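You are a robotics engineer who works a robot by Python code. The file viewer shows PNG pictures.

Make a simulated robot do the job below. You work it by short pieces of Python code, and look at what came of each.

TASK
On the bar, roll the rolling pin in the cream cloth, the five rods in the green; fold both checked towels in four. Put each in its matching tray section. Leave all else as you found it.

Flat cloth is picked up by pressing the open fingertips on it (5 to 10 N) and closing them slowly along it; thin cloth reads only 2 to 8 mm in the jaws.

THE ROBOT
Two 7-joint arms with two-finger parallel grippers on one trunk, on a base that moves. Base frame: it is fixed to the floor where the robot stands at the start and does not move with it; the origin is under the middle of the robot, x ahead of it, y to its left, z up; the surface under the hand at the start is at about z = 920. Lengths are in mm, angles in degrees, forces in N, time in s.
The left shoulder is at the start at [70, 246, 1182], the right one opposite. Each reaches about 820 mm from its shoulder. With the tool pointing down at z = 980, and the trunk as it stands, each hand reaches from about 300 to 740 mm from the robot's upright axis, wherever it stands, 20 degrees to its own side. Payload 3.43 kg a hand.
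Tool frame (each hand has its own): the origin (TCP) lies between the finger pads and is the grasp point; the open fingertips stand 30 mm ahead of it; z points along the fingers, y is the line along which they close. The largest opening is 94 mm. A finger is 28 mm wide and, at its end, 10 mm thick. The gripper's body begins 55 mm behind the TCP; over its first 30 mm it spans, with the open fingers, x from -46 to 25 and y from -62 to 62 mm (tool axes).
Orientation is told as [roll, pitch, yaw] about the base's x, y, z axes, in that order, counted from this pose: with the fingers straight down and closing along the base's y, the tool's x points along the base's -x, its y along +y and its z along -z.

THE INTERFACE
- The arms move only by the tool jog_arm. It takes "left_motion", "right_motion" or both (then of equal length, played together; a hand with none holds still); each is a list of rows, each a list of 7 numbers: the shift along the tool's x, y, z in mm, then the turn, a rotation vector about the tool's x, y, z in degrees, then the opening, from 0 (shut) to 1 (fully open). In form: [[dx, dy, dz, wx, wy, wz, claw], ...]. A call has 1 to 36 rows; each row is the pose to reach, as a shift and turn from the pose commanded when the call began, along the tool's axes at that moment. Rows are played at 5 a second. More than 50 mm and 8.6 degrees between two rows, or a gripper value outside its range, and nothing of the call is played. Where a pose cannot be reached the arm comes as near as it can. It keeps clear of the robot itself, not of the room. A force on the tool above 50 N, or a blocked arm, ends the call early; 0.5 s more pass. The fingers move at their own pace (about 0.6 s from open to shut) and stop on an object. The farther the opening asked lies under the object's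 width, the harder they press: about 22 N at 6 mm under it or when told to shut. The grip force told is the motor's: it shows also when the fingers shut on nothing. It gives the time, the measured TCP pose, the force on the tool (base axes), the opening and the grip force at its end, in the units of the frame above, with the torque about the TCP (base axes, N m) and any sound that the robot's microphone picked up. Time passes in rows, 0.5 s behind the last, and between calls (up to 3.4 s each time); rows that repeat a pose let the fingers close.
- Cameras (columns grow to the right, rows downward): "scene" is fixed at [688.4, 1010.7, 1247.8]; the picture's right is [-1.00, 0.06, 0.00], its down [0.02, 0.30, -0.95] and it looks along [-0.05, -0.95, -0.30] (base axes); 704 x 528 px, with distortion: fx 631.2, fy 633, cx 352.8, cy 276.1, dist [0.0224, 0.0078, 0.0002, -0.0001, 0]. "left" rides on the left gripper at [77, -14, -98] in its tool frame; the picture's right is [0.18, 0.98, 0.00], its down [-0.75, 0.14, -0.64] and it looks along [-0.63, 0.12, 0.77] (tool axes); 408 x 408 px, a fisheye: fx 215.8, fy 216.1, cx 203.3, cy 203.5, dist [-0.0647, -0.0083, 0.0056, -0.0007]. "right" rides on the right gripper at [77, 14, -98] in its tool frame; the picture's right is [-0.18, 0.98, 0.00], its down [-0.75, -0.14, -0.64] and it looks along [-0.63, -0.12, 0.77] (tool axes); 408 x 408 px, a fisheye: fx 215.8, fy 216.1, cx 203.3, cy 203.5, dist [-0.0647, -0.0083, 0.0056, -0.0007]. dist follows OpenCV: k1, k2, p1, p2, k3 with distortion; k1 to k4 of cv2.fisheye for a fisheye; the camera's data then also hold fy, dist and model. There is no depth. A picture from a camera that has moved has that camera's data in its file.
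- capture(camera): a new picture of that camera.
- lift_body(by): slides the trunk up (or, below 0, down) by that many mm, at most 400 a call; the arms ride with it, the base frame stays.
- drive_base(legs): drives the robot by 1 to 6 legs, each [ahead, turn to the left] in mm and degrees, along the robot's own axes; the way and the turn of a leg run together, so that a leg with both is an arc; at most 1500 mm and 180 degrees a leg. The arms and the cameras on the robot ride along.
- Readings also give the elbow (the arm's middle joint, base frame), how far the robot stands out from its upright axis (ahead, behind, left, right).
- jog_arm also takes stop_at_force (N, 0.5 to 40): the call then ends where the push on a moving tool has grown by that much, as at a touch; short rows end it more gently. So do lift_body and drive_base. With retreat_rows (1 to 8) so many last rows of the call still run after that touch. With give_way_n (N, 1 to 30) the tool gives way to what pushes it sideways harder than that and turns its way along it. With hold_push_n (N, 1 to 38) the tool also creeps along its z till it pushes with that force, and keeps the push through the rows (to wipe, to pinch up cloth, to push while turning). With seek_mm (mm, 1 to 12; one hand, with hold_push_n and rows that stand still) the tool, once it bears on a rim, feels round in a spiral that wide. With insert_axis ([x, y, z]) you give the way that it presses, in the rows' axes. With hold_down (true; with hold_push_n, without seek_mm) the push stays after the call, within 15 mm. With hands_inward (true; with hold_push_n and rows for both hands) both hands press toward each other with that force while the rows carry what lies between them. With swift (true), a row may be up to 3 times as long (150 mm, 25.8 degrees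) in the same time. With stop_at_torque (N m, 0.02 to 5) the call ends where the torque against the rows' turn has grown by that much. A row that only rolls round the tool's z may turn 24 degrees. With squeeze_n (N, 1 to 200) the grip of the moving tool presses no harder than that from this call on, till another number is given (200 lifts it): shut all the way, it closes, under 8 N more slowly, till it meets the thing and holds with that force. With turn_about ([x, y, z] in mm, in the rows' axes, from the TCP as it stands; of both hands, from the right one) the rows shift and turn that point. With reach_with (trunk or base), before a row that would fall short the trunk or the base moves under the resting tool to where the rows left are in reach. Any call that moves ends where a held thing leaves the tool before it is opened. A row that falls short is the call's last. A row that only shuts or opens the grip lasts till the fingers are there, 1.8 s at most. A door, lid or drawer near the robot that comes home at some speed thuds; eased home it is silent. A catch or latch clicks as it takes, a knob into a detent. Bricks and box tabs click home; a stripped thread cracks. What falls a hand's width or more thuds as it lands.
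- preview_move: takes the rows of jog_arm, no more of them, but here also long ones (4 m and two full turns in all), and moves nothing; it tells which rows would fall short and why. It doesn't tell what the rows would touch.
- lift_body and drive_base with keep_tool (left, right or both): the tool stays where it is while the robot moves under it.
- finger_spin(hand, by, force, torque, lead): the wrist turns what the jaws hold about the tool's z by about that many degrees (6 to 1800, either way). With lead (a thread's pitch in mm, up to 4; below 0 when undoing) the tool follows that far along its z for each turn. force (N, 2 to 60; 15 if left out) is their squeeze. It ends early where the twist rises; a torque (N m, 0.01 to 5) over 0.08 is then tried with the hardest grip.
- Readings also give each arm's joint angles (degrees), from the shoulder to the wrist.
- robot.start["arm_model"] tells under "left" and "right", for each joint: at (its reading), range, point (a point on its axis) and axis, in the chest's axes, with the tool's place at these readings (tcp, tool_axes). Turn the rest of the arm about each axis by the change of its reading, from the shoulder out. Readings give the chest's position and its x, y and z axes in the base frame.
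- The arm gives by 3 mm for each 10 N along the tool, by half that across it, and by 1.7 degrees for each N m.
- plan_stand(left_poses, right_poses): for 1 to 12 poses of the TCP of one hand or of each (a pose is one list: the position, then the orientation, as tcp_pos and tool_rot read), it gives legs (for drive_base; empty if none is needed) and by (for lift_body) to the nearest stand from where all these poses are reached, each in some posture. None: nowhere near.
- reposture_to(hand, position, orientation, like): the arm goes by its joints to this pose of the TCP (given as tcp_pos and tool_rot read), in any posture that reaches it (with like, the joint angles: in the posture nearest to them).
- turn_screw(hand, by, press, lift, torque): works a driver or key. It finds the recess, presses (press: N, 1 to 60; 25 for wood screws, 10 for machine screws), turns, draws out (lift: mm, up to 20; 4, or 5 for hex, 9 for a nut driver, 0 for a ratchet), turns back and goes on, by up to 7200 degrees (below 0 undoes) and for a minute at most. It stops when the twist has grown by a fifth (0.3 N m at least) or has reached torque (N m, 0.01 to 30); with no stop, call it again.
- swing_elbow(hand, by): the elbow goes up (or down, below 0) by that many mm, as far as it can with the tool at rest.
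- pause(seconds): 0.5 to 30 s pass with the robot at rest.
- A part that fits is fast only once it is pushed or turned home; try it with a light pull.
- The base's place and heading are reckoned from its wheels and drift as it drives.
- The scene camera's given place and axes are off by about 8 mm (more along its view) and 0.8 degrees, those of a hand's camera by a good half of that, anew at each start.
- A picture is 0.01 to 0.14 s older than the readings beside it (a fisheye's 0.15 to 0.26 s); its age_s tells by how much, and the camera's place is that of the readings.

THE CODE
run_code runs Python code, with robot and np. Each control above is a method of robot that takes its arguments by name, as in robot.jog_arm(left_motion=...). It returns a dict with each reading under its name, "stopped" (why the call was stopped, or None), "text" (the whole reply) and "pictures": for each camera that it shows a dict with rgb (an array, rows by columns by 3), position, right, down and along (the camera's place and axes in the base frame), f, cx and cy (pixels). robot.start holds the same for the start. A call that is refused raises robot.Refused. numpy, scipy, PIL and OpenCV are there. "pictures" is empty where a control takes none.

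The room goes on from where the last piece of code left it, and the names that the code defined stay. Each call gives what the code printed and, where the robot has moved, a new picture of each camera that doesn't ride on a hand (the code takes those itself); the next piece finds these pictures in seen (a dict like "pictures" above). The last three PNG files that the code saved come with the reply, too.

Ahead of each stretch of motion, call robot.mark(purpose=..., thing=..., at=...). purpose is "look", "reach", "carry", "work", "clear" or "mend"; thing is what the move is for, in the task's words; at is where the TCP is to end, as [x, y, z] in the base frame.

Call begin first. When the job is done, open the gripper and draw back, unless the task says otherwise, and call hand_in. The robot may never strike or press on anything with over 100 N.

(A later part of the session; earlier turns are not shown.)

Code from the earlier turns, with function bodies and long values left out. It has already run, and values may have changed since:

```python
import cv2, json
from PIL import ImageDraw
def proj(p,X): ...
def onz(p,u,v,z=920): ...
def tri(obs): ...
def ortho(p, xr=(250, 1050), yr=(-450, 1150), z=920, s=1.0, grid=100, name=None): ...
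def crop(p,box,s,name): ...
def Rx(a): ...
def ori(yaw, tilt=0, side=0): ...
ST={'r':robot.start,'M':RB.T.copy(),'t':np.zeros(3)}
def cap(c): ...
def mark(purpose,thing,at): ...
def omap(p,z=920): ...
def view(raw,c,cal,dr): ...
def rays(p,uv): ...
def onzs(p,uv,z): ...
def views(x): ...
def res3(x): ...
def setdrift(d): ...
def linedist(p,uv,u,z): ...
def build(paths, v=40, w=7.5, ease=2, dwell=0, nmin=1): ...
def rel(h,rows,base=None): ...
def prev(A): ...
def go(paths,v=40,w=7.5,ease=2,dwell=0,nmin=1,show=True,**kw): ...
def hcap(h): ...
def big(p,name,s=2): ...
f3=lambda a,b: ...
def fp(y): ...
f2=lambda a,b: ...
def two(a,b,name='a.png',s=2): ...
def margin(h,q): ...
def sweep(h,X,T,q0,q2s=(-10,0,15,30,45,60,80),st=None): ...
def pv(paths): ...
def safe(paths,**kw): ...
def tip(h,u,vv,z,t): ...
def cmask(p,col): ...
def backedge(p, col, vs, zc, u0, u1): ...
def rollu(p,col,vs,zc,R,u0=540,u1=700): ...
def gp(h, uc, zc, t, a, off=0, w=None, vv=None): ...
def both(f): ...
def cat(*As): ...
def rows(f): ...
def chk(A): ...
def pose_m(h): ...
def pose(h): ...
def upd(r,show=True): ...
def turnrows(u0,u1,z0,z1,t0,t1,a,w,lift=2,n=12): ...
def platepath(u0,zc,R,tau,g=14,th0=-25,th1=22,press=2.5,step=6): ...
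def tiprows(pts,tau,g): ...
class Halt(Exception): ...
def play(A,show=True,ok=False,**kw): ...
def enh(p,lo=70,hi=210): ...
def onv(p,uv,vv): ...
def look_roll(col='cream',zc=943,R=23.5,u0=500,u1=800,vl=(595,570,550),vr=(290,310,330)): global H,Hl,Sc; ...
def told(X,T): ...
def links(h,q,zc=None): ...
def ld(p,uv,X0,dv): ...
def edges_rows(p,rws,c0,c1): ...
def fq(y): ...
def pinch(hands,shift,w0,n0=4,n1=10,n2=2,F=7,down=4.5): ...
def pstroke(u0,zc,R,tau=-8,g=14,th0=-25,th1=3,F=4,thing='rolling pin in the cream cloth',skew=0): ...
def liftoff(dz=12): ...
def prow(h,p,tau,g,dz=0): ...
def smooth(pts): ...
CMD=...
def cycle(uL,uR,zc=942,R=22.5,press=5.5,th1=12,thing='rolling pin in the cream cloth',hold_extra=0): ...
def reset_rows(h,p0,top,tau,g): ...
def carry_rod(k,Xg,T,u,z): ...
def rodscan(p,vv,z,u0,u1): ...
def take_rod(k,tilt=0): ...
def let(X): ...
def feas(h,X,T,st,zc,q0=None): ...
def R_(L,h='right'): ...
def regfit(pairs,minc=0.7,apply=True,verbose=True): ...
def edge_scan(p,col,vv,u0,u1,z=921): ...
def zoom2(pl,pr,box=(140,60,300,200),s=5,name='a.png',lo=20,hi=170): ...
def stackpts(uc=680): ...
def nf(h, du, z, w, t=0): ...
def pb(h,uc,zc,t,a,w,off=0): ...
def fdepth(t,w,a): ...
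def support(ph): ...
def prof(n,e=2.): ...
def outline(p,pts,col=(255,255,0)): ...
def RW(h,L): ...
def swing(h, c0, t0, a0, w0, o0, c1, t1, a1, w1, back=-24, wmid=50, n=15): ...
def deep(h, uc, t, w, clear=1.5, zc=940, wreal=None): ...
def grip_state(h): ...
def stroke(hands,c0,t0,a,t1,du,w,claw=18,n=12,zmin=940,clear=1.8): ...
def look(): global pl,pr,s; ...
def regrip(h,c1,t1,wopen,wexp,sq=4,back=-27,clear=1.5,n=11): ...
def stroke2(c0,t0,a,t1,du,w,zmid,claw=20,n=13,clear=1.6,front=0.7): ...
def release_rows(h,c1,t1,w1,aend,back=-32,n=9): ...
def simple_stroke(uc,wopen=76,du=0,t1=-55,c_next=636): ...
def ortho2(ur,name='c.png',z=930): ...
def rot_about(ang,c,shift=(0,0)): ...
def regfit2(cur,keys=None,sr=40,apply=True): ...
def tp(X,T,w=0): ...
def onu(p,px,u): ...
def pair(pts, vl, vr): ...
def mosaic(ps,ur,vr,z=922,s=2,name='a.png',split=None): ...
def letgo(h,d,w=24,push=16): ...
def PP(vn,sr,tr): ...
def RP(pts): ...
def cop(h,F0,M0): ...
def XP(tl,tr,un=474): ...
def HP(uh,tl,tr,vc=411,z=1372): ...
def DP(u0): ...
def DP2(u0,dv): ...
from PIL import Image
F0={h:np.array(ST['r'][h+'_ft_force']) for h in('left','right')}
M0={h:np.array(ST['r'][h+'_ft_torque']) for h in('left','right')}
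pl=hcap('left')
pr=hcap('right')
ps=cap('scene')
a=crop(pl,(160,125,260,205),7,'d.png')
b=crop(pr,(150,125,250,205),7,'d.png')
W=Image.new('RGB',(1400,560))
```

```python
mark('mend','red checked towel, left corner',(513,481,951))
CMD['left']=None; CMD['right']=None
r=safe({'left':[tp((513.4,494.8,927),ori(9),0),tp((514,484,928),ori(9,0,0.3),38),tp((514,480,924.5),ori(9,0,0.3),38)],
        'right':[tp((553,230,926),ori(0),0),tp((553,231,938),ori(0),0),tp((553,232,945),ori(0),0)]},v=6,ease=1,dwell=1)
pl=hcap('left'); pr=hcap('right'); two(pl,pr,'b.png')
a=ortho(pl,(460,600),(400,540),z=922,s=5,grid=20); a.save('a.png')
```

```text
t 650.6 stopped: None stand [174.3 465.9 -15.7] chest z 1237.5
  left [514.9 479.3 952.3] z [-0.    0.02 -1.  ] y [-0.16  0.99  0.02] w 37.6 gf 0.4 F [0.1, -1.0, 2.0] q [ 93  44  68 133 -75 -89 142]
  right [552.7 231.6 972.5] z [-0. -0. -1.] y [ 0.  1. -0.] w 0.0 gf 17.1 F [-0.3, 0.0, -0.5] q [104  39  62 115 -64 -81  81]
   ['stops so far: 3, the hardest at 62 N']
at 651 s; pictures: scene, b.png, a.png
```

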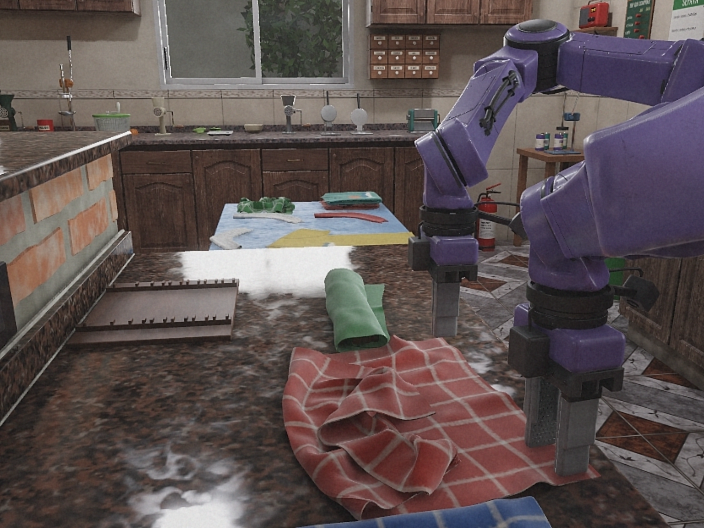

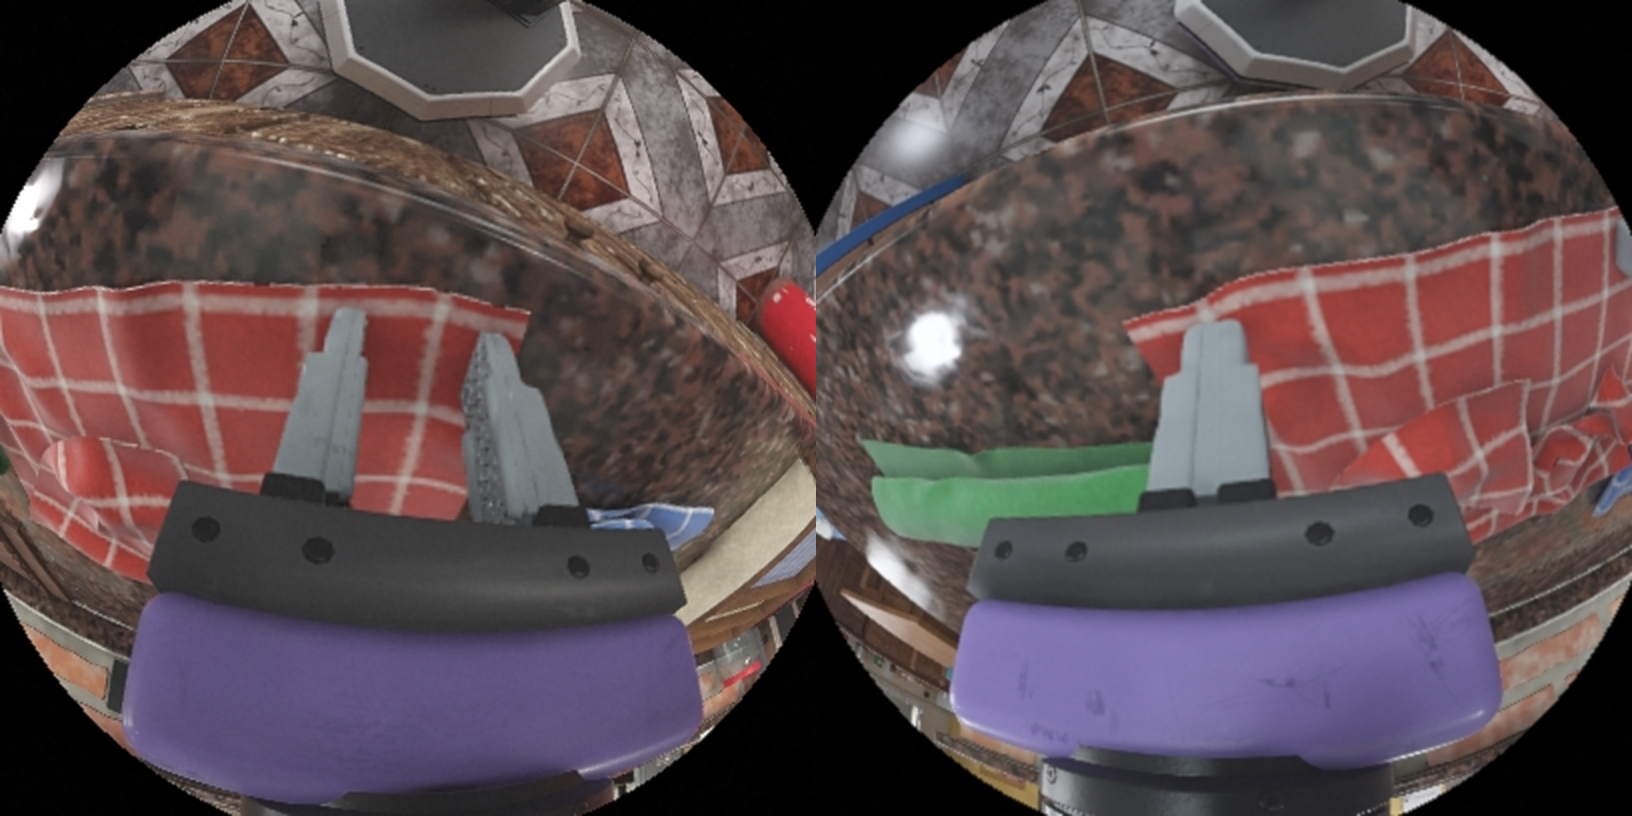

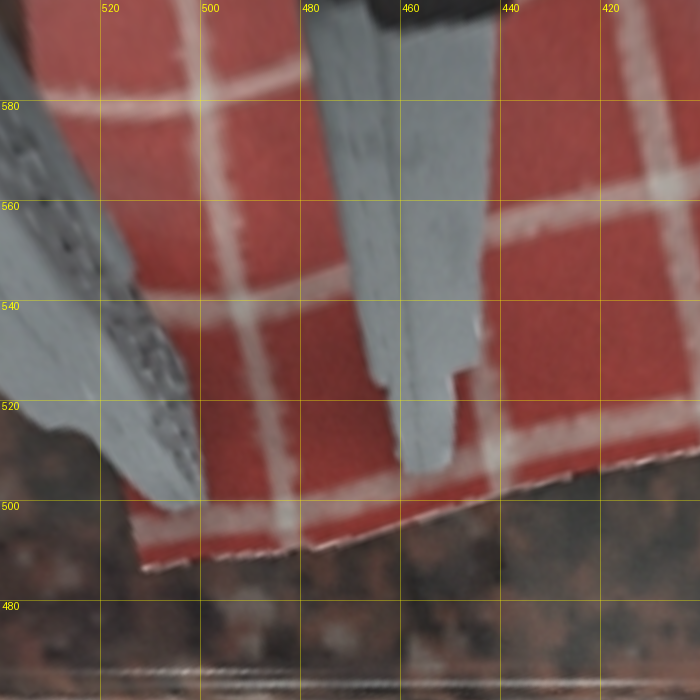

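```python
print(onz(pr,153,161,922), onz(pr,173,195,922), onz(pr,245,135,922))
c=onz(pr,153,161,922)+[0,3,0]
CMD['left']=None; CMD['right']=None
mark('mend','red checked towel, near corners',(c[0]+15,c[1]+32,951))
r=safe({'left':[tp((513,479.5,926),ori(9,0,0.1),42),tp((509,479,924.5),ori(9,0,0.1),44)],
        'right':[tp((c[0]+15,c[1]+32,932),ori(0),44),tp((c[0]+15,c[1]+32,924.5),ori(0),44)]},v=6,ease=1,dwell=1)
F0={h:np.array(ST['r'][h+'_ft_force']) for h in('left','right')}; M0={h:np.array(ST['r'][h+'_ft_torque']) for h in('left','right')}
pl=hcap('left'); pr=hcap('right'); two(pl,pr,'b.png')
a=ortho(pl,(460,600),(400,540),z=922,s=5,grid=20); b=ortho(pr,(490,630),(170,310),z=922,s=5,grid=20)
W=Image.new('RGB',(1400,700)); W.paste(a,(0,0)); W.paste(b,(700,0)); W.save('a.png')
```

```text
[543.55 191.78 922.  ] [580.39 198.96 922.  ] [534.6  266.92 922.  ]
t 652.0 stopped: None stand [174.3 465.9 -15.7] chest z 1237.5
  left [509.1 479.5 953.8] z [ 0. -0. -1.] y [-0.16  0.99 -0.01] w 43.6 gf 0.0 F [0.1, -1.0, -0.2] q [ 93  44  68 135 -77 -88 143]
  right [559.1 226.8 954.6] z [-0. -0. -1.] y [ 0.  1. -0.] w 43.0 gf 0.1 F [0.2, 0.4, 0.1] q [102  38  61 113 -66 -79  79]
   ['stops so far: 3, the hardest at 62 N']
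at 652 s; pictures: scene, b.png, a.png
```

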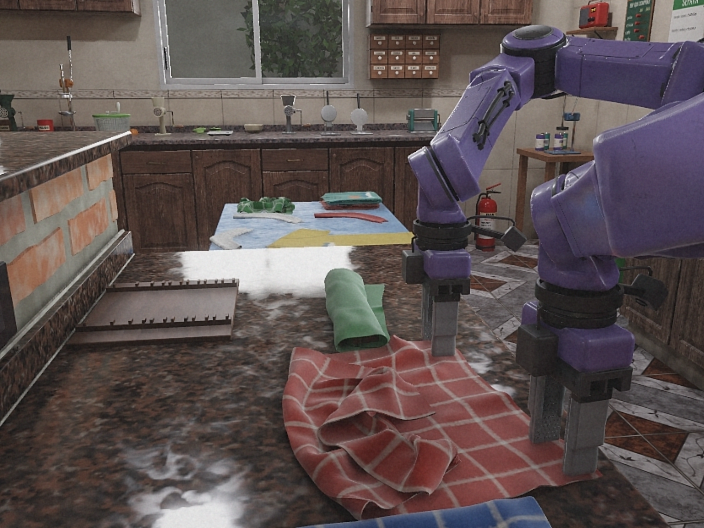

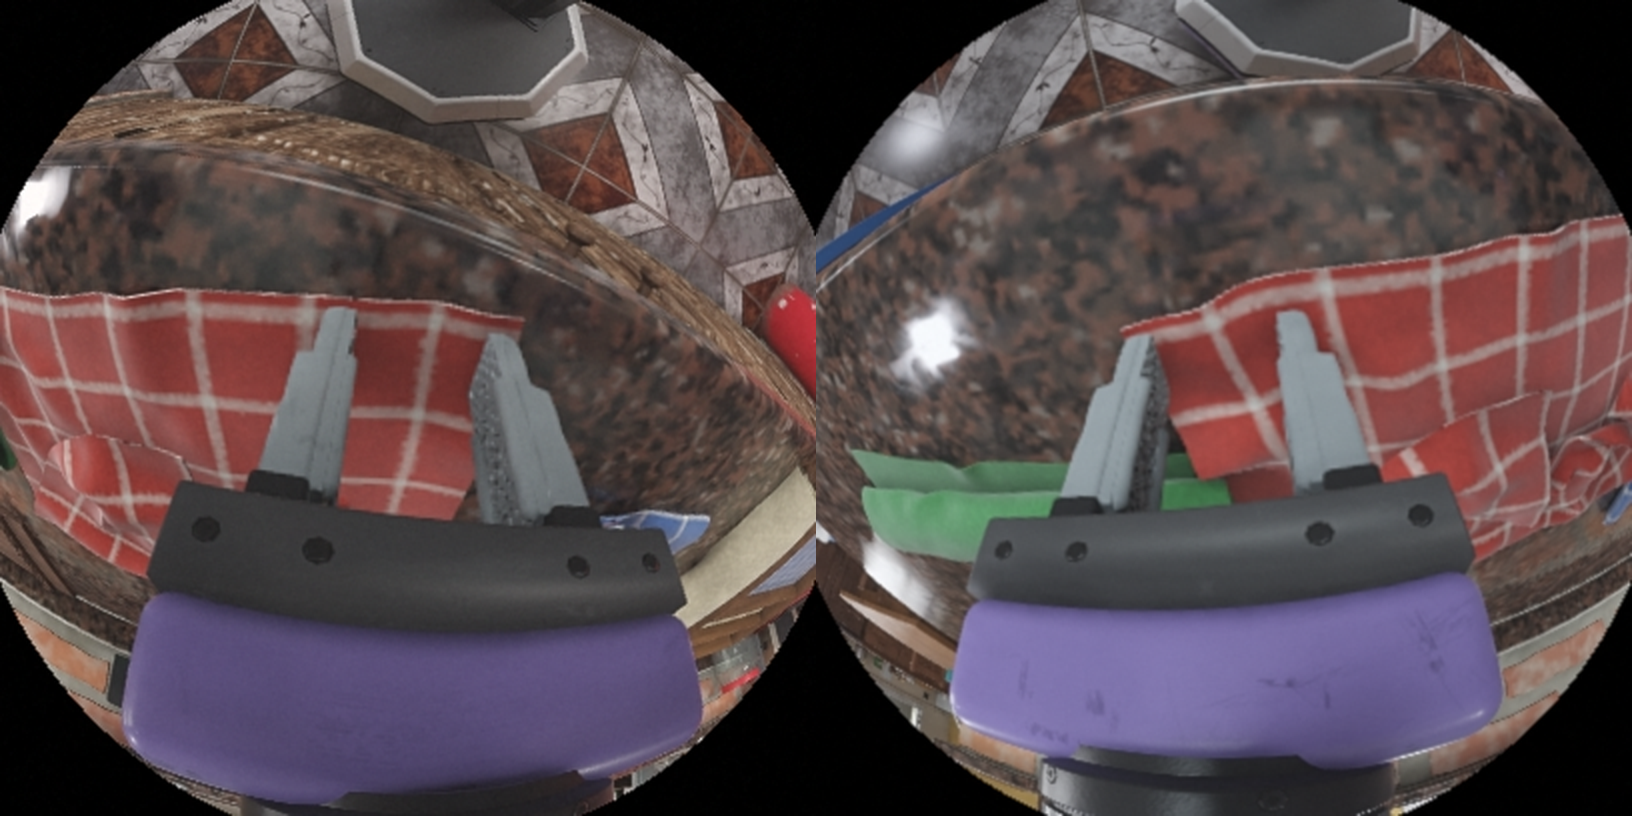

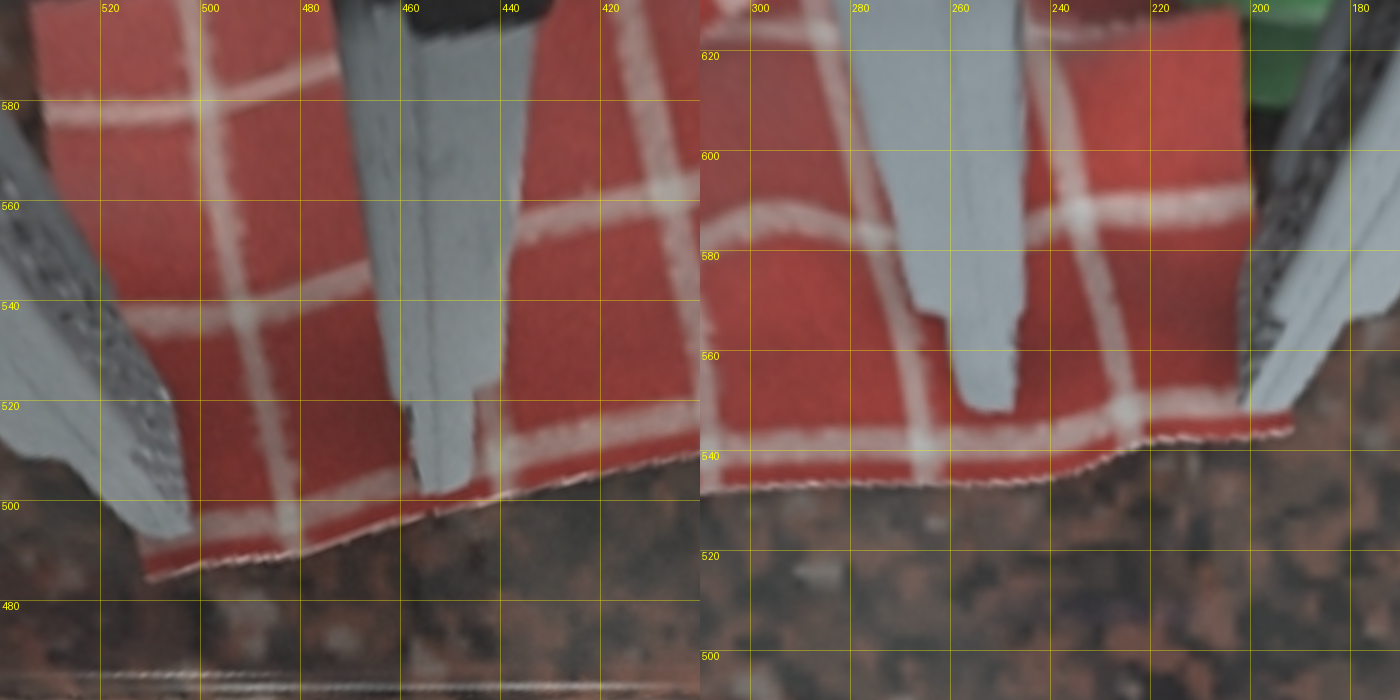

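```python
print([np.degrees(np.arcsin(pose_m(h)[1][2,1])) for h in('left','right')])
A={}
for h,s in(('left',0.3),('right',0.0)):
    X,T=pose(h); A[h]=[(X+[0,0,-4.0],Rx(s)@T,44/94)]*4
r=play(A,hold_push_n=7,show=False)
for h in('left','right'): cop(h,F0[h],M0[h])
```

```text
[np.float64(-0.2999995430698105), np.float64(-0.09999984769117413)]
   ['stops so far: 3, the hardest at 62 N']
left F [0.9 0.5 8.2] cop v,u [-4.4 -4.8] [508.89 479.29 951.7 ] 43.6 0.1
right F [-0.6 -1.8  8.2] cop v,u [11.8 -4.8] [559.08 227.24 951.5 ] 42.8 -0.1
at 653 s; pictures: scene
```

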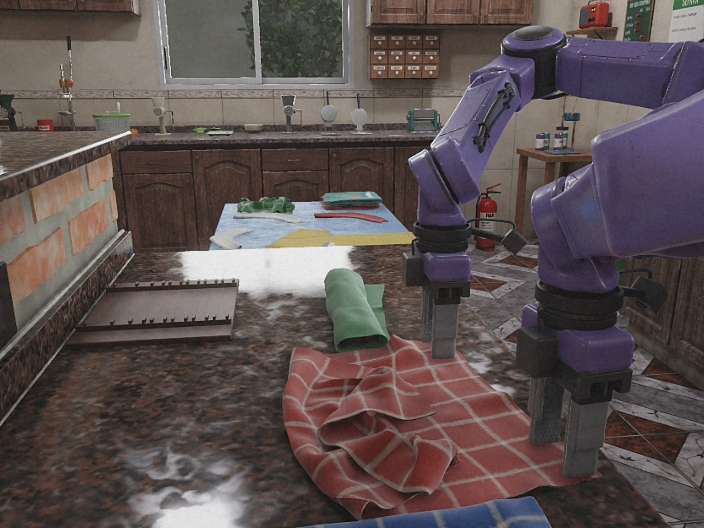

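```python
def close_rows(h,w0,w1,n,side=0):
    X,T=pose(h); T=Rx(side)@T
    return [(X,T,(w0+(w1-w0)*k/n)/94) for k in range(1,n+1)]
r=play({'left':close_rows('left',44,18,7),'right':close_rows('right',44,18,7,0.15)},hold_push_n=7,show=False)
for h in('left','right'): cop(h,F0[h],M0[h])
pl=hcap('left'); pr=hcap('right')
a=crop(pl,(140,115,280,235),5,'d.png'); b=crop(pr,(130,115,270,235),5,'d.png')
W=Image.new('RGB',(1400,600)); W.paste(a,(0,0)); W.paste(b,(700,0)); W.save('d.png')
```

```text
['stops so far: 3, the hardest at 62 N']
left F [ 0.9 -2.1  5.3] cop v,u [-10.8 -10.1] [508.17 478.93 951.7 ] 16.8 -0.2
right F [-0.2  1.1  7.3] cop v,u [-2.2  6.6] [558.49 227.37 951.5 ] 17.0 0.3
at 655 s; pictures: scene, d.png
```

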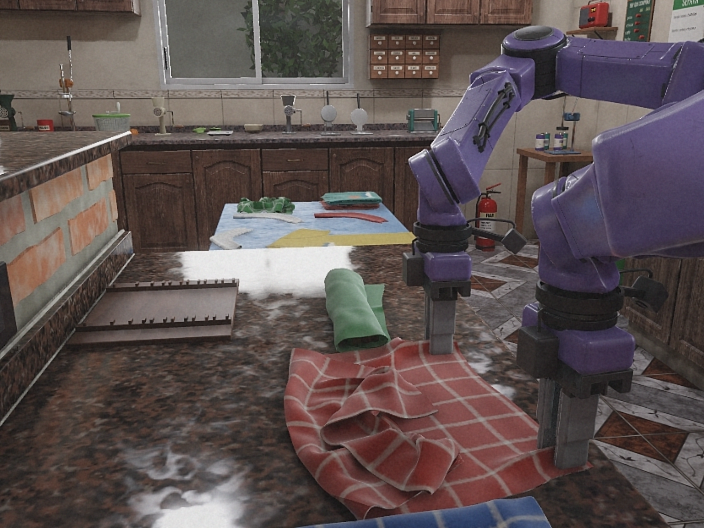

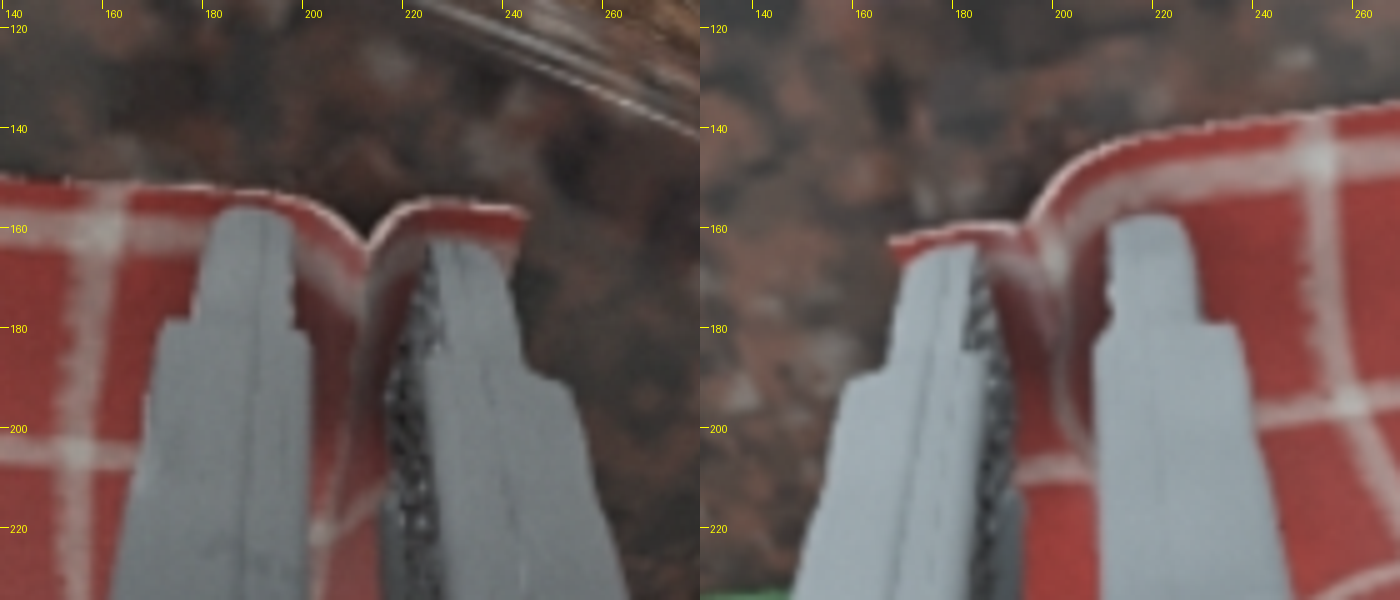

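```python
A={h:close_rows(h,17,0,5) for h in('left','right')}
for h in A: A[h]+= [A[h][-1]]*2
r=play(A,hold_push_n=6,show=False)
for h in('left','right'): cop(h,F0[h],M0[h])
pl=hcap('left'); pr=hcap('right')
a=crop(pl,(140,115,280,235),5,'d.png'); b=crop(pr,(130,115,270,235),5,'d.png')
W=Image.new('RGB',(1400,600)); W.paste(a,(0,0)); W.paste(b,(700,0)); W.save('d.png')
```

```text
['stops so far: 3, the hardest at 62 N']
t 656.8 stopped: stopped in row 3 (left hand): the held thing left the tool; the commanded pose is now the measured one stand [174.3 465.9 -15.7] chest z 1237.3
  left [510.1 475.8 952.1] z [ 0.01 -0.01 -1.  ] y [-0.16  0.99 -0.01] w 8.4 gf 2.7 F [0.5, -4.9, 1.4] q [ 94  44  68 134 -78 -87 142]
  right [558.7 231.7 951.9] z [-0.    0.01 -1.  ] y [-0.    1.    0.01] w 5.8 gf 2.9 F [-1.2, 4.1, 0.5] q [102  38  61 113 -67 -78  78]
   ['stops so far: 3, the hardest at 62 N']
Traceback (most recent call last):
  File "code250", line 3, in <module>
    r=play(A,hold_push_n=6,show=False)
  File "code40", line 9, in play
    raise Halt(r['stopped'] or 'fell short')
Halt: stopped in row 3 (left hand): the held thing left the tool; the commanded pose is now the measured one
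at 657 s; pictures: scene
```

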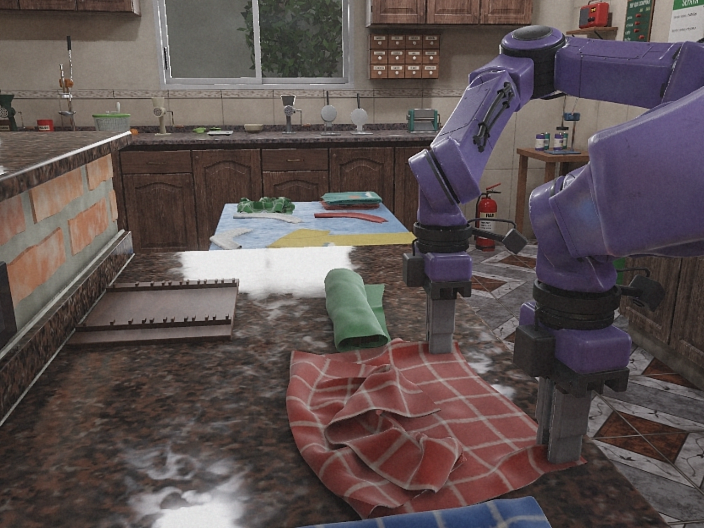

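```python
CMD['left']=None; CMD['right']=None
A={}
for h,s in(('left',-1),('right',1)):
    X,T=pose(h); w=ST['r'][h+'_grip_width']
    A[h]=[(X+[0,s*5*k/3,-1.0],T,max(0,w*(1-k/3))/94) for k in(1,2,3)]; A[h]+=[A[h][-1]]*2
r=play(A,ok=True)
pl=hcap('left'); pr=hcap('right')
a=crop(pl,(140,115,280,235),5,'d.png'); b=crop(pr,(130,115,270,235),5,'d.png')
W=Image.new('RGB',(1400,600)); W.paste(a,(0,0)); W.paste(b,(700,0)); W.save('d.png')
```

```text
t 657.8 stopped: None stand [174.3 465.9 -15.7] chest z 1237.6
  left [509.4 471.7 951.8] z [ 0.01 -0.01 -1.  ] y [-0.16  0.99 -0.01] w 3.0 gf 4.9 F [-0.6, -1.6, 3.5] q [ 94  42  68 134 -77 -88 143]
  right [558.7 235.3 951.7] z [-0.    0.01 -1.  ] y [-0.    1.    0.01] w 2.6 gf 15.7 F [-0.9, -0.1, 4.8] q [102  37  61 113 -67 -78  79]
   ['stops so far: 3, the hardest at 62 N']
at 658 s; pictures: scene, d.png
```

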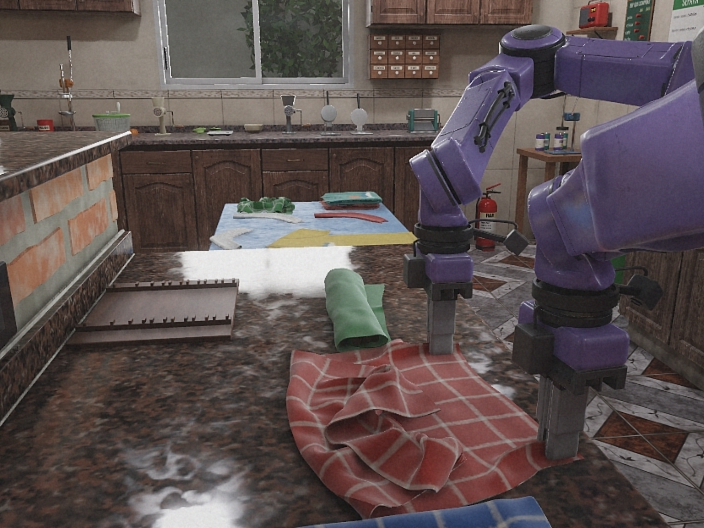

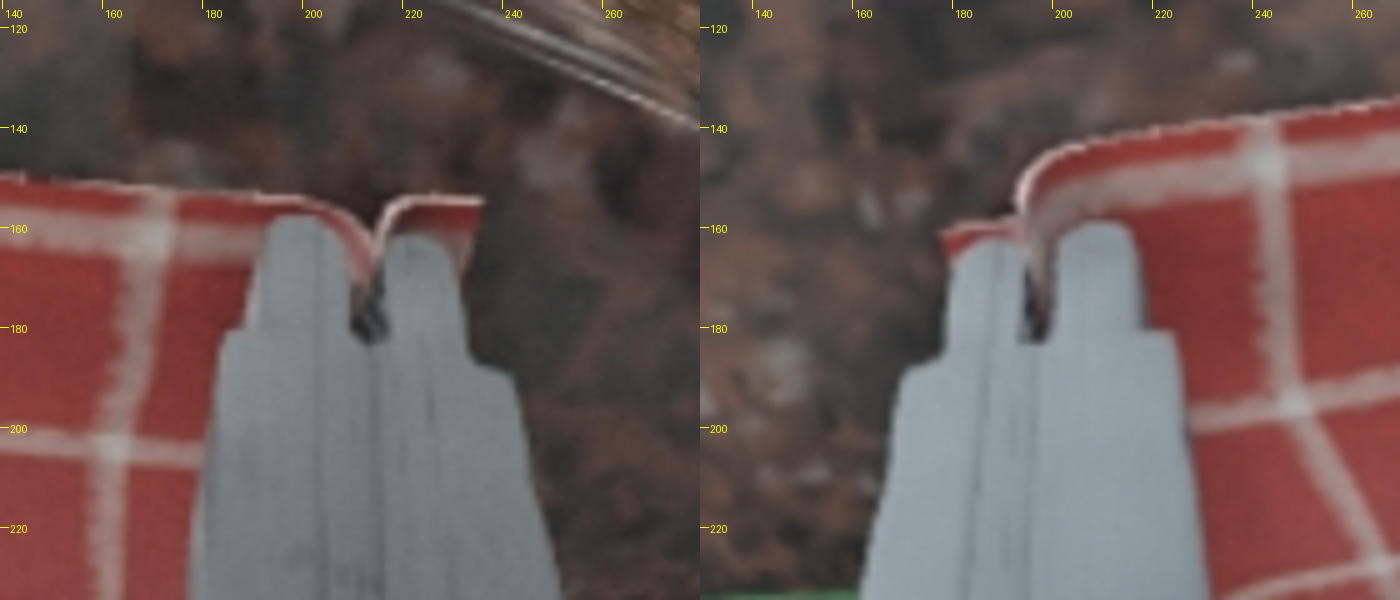

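```python
mark('work','red checked towel, first fold',(570,402,1400))
def RP2(pts,dz=0):
    return {'left':[tp((u,vc+s/2,z),ori(0,t),0) for u,vc,s,z,t in pts],'right':[tp((u,vc-s/2,z+dz),ori(0,t),0) for u,vc,s,z,t in pts]}
P=RP2([(575,385,234,1100,-14),(580,400,236,1250,-30),(572,402,237,1382,-40)])
P['left']=[tp((513,471,945),ori(9),0)]+P['left']; P['right']=[tp((560,240,945),ori(0),0)]+P['right']
print(pv(P))
A=build(P,v=[14,30,30,26])
if chk(A):
    play(A)
ps=cap('scene'); pl=hcap('left'); pr=hcap('right'); two(pl,pr,'b.png')
```

```text
every row is in reach
t 662.3 stopped: None stand [174.3 465.9 -15.7] chest z 1238.0
  left [ 552.4  518.9 1404.5] z [ 0.64  0.01 -0.77] y [-0.01  1.    0.01] w 3.0 gf 5.2 F [-3.3, 0.2, -0.8] q [ 155   46   88  118  -19 -134  135]
  right [ 551.9  283.4 1404.3] z [ 0.64  0.   -0.77] y [-0.  1.  0.] w 2.6 gf 15.1 F [0.0, -1.0, -1.2] q [ 148   39   86  110  -39 -100   89]
   ['stops so far: 3, the hardest at 62 N']
at 662 s; pictures: scene, b.png
```

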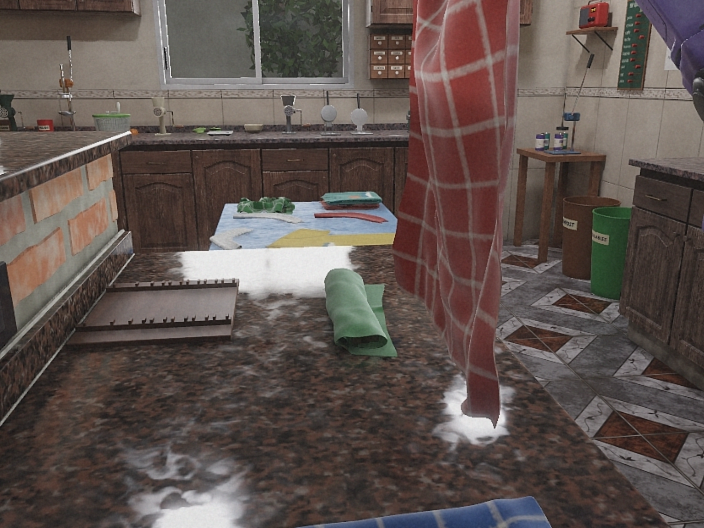

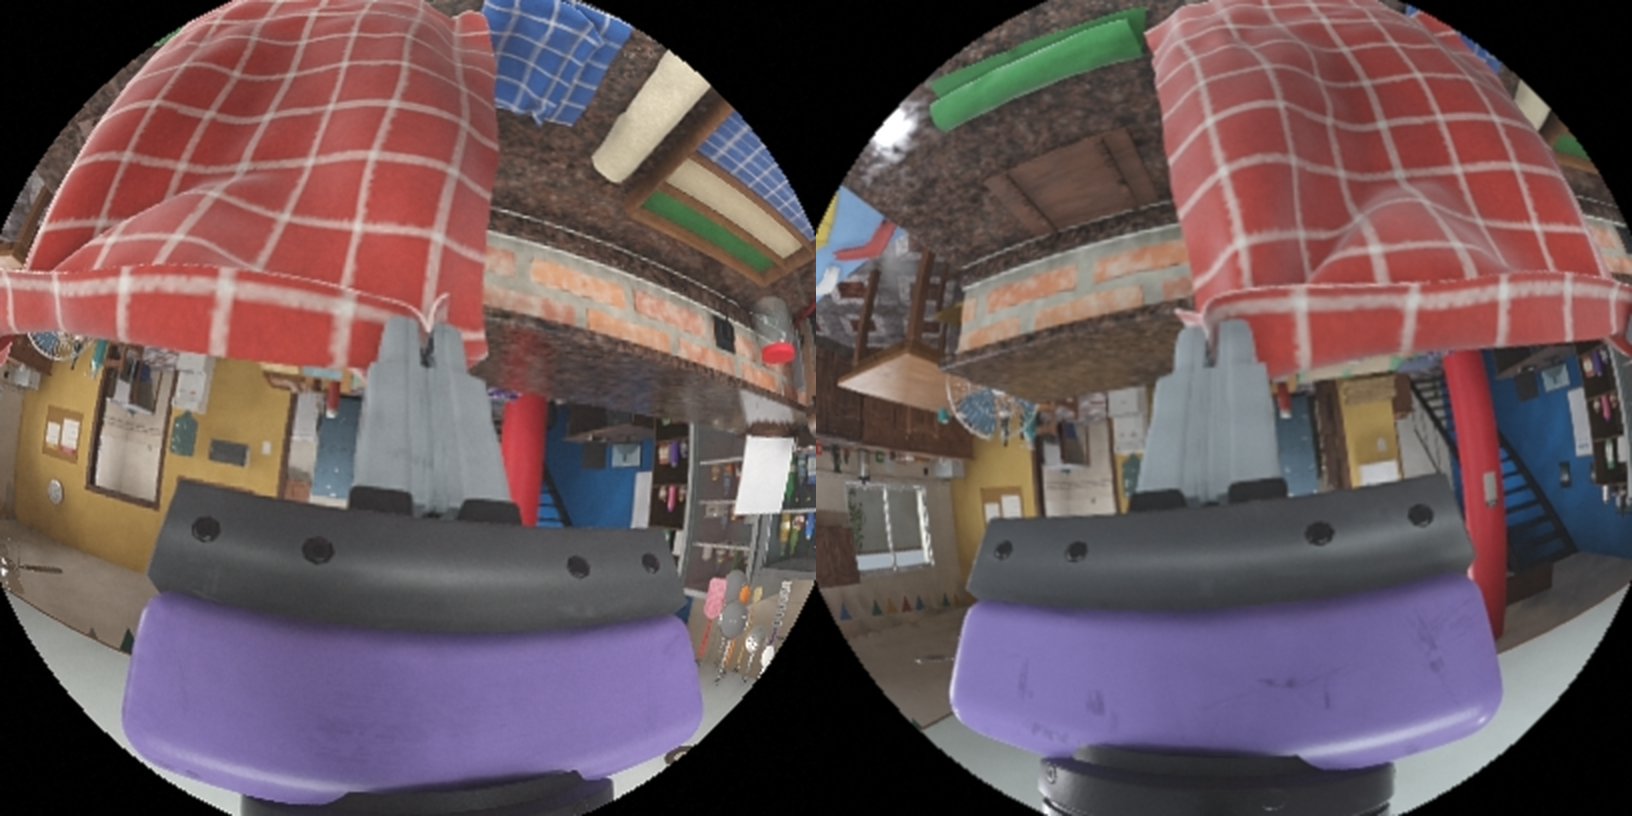

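```python
crop(ps,(370,200,540,450),4,'c.png')
for (x,y),v in [((397,287),235),((412,292),260),((495,428),570),((462,410),540),((440,335),420)]:
    print((x,y),v,np.round(onv(ps,(x,y),v)))
a=crop(pr,(150,0,260,70),8,'d.png'); b=crop(pl,(180,0,290,70),8,'d.png')
W=Image.new('RGB',(1760,560)); W.paste(a,(0,0)); W.paste(b,(880,0)); W.save('d.png')
print(tri([(ps,397,287),(pr,165,16)]))
```

```text
(397, 287) 235 [ 615.  235. 1009.]
(412, 292) 260 [ 602.  260. 1010.]
(495, 428) 570 [ 611.  570. 1011.]
(462, 410) 540 [ 626.  540. 1010.]
(440, 335) 420 [ 611.  420. 1021.]
(array([ 617.86,  245.87, 1012.85]), [array([-0.6, -0.3]), array([ 0.1, -0.3])])
at 662 s; pictures: c.png, d.png
```

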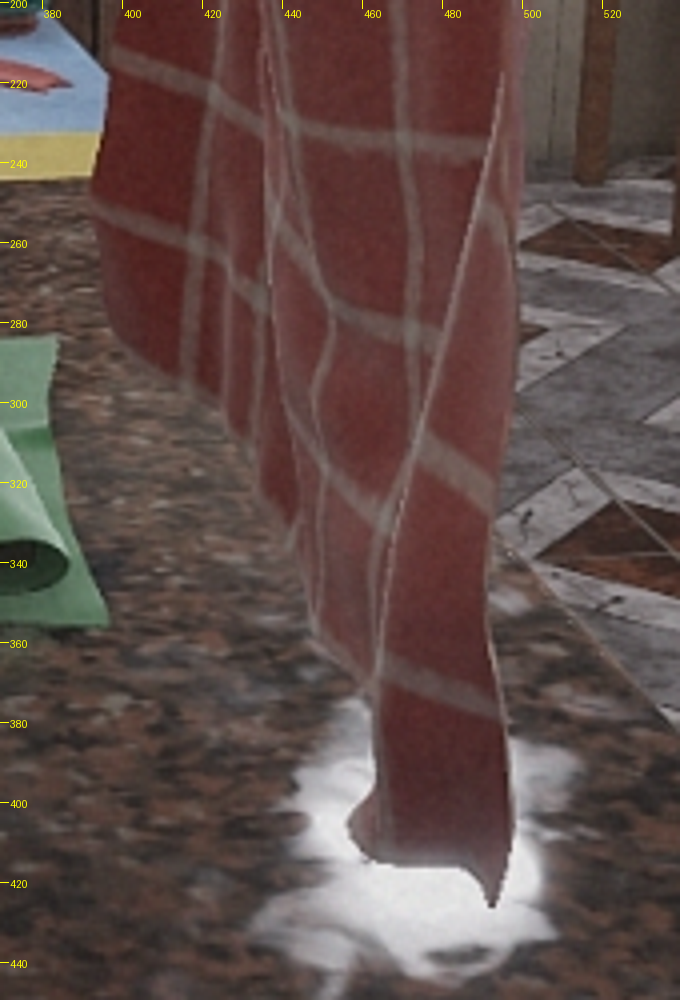

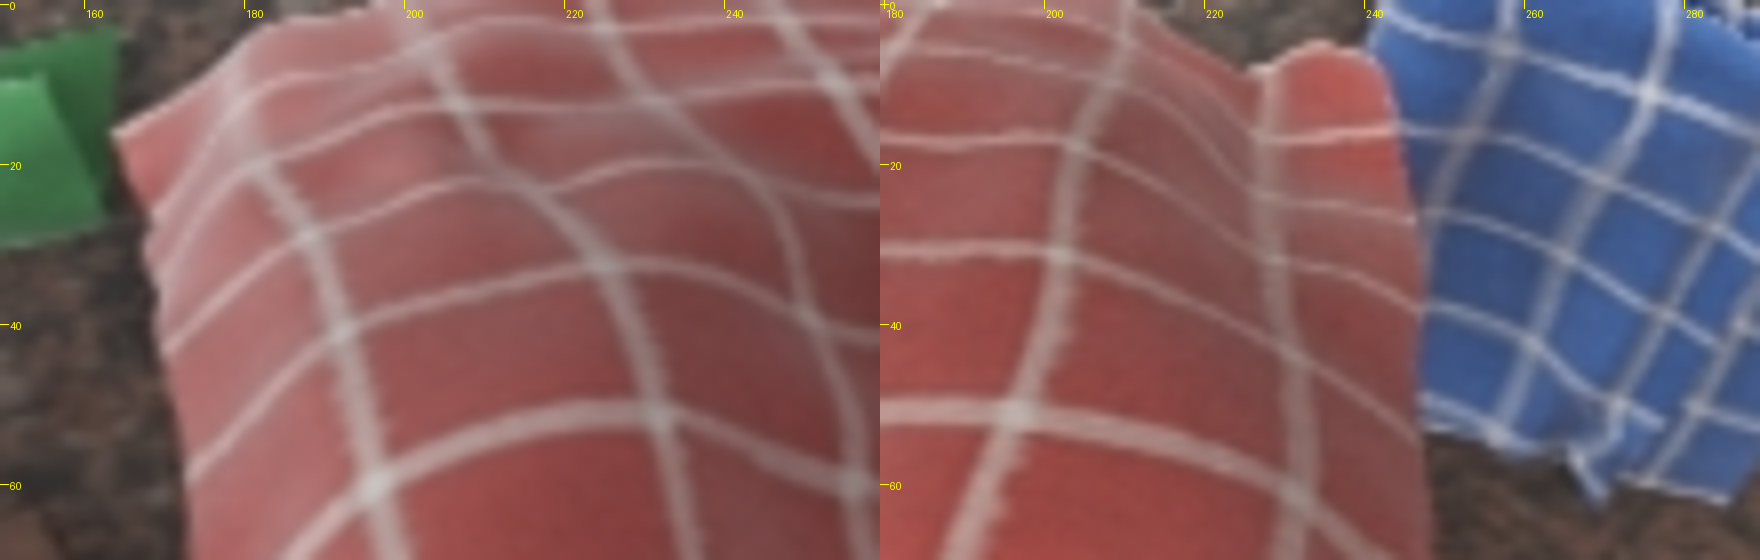

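```python
def frontview(p,u,vr,zr,s=2):
    vs=np.arange(vr[1],vr[0],-1/s); zs=np.arange(zr[1],zr[0],-1/s); Z,V=np.meshgrid(zs,vs,indexing='ij')
    uv=proj(p,np.stack([np.full_like(Z,u),V,Z],-1)).astype(np.float32)
    im=Image.fromarray(cv2.remap(p['rgb'],uv[...,0],uv[...,1],cv2.INTER_CUBIC)); d=ImageDraw.Draw(im,'RGBA')
    for z in np.arange(np.ceil(zr[0]/50)*50,zr[1],50): r=(zr[1]-z)*s; d.line([(0,r),(im.width,r)],fill=(255,255,0,90)); d.text((2,r),str(int(z)),fill=(255,255,0))
    for v in np.arange(np.ceil(vr[0]/50)*50,vr[1],50): c=(vr[1]-v)*s; d.line([(c,0),(c,im.height)],fill=(255,255,0,90)); d.text((c+2,2),str(int(v)),fill=(255,255,0))
    return im
def sideview(p,v,ur,zr,s=2):
    us=np.arange(ur[1],ur[0],-1/s); zs=np.arange(zr[1],zr[0],-1/s); Z,U=np.meshgrid(zs,us,indexing='ij')
    uv=proj(p,np.stack([U,np.full_like(Z,v),Z],-1)).astype(np.float32)
    im=Image.fromarray(cv2.remap(p['rgb'],uv[...,0],uv[...,1],cv2.INTER_CUBIC)); d=ImageDraw.Draw(im,'RGBA')
    for z in np.arange(np.ceil(zr[0]/50)*50,zr[1],50): r=(zr[1]-z)*s; d.line([(0,r),(im.width,r)],fill=(255,255,0,90)); d.text((2,r),str(int(z)),fill=(255,255,0))
    for v in np.arange(np.ceil(ur[0]/50)*50,ur[1],50): c=(ur[1]-v)*s; d.line([(c,0),(c,im.height)],fill=(255,255,0,90)); d.text((c+2,2),str(int(v)),fill=(255,255,0))
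    return im
a=frontview(pr,615,(200,600),(950,1420)); b=sideview(ps,245,(500,750),(950,1420)); c=sideview(ps,560,(500,750),(950,1420))
W=Image.new('RGB',(1800,940)); W.paste(a,(0,0)); W.paste(b,(800,0)); W.paste(c,(1300,0)); W.save('a.png')
```

```text
at 662 s; pictures: a.png
```

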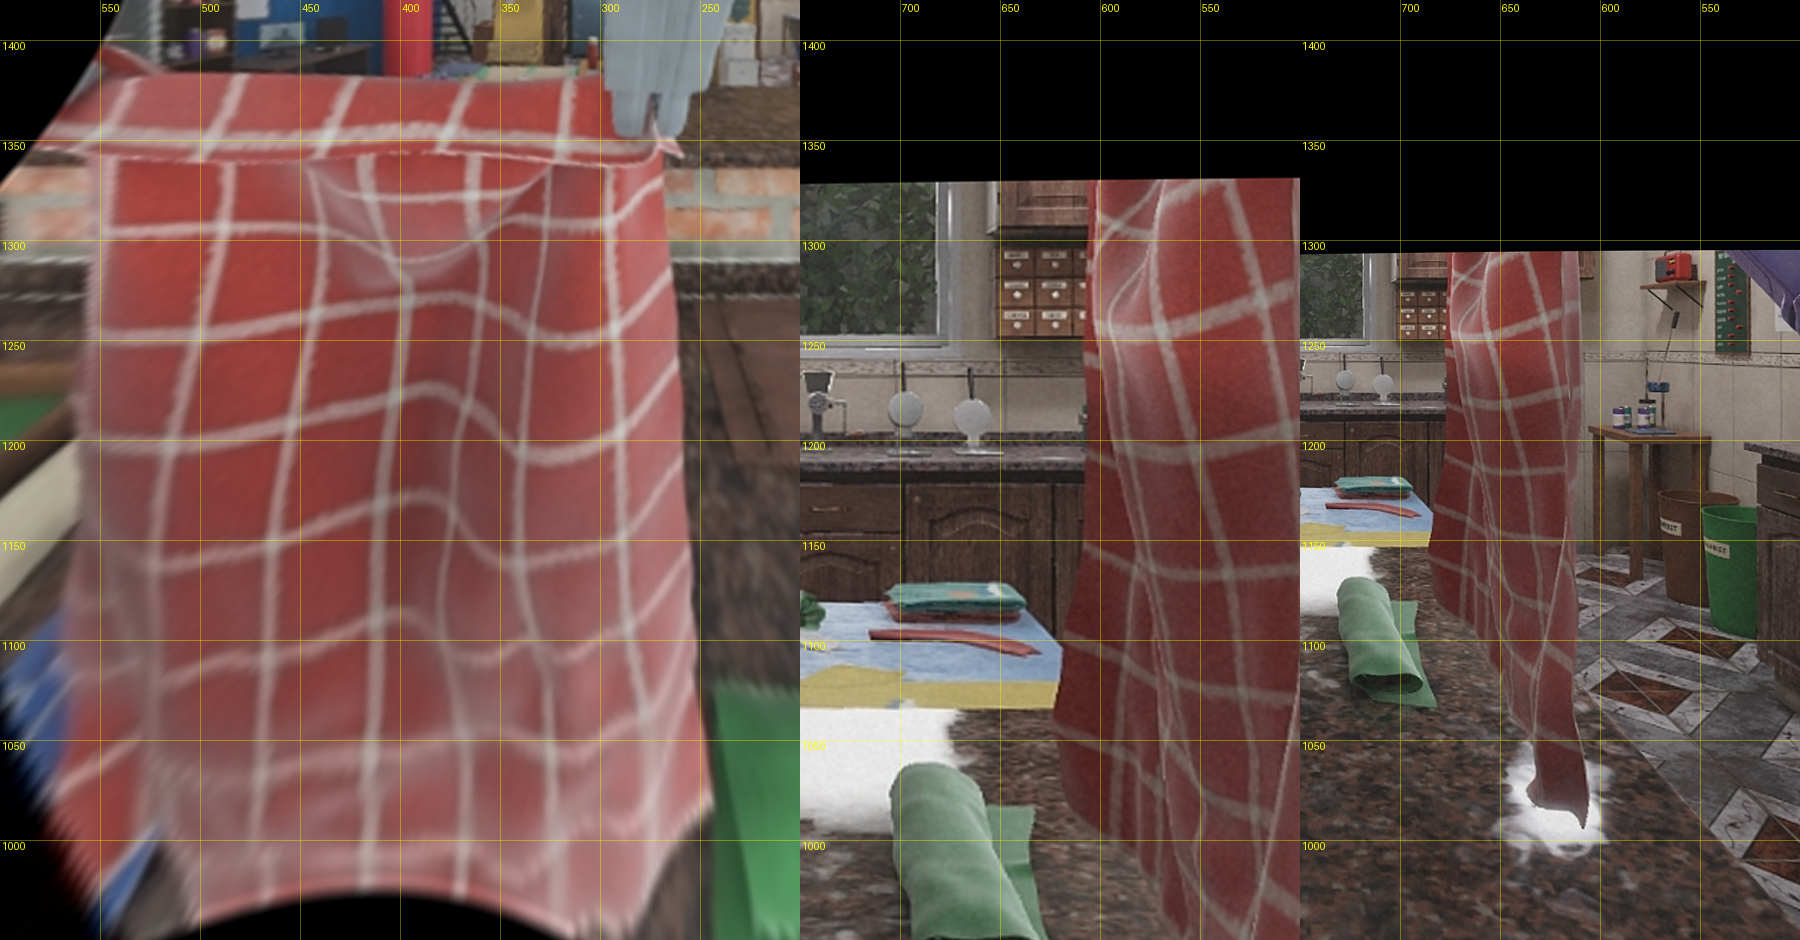

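```python
vc=395; s=237
P=RP2([(548,vc+2,s,1335,-40),(540,vc,s,1305,-40),(560,vc,s,1292,-40),(608,vc,s,1282,-39),(665,vc,s,1245,-36)])
print(pv(RP2([(540,vc,s,1305,-40),(735,vc,s,1174,-31),(783,vc,s,1112,-25),(755,vc,s,1085,-18),(695,vc,s,1040,-9),(640,vc,s,995,-2),(610,vc,s,945,0)])))
mark('work','red checked towel, first fold',(665,vc,1270))
r=safe(P,v=[18,12,12,16,20])
ps=cap('scene'); pl=hcap('left'); pr=hcap('right'); two(pl,pr,'b.png')
```

```text
every row is in reach
t 668.8 stopped: None stand [174.3 465.9 -15.7] chest z 1237.4
  left [ 648.4  513.5 1269.4] z [ 0.59 -0.   -0.81] y [ 0.  1. -0.] w 3.0 gf 5.2 F [-3.0, -0.9, -0.4] q [ 130   53   86  126  -51 -119  126]
  right [ 648.3  275.8 1269.4] z [ 0.59 -0.   -0.81] y [-0.  1. -0.] w 2.6 gf 16.0 F [-0.5, -0.5, -0.5] q [130  35  79 109 -61 -86  85]
   ['stops so far: 3, the hardest at 62 N']
at 669 s; pictures: scene, b.png
```

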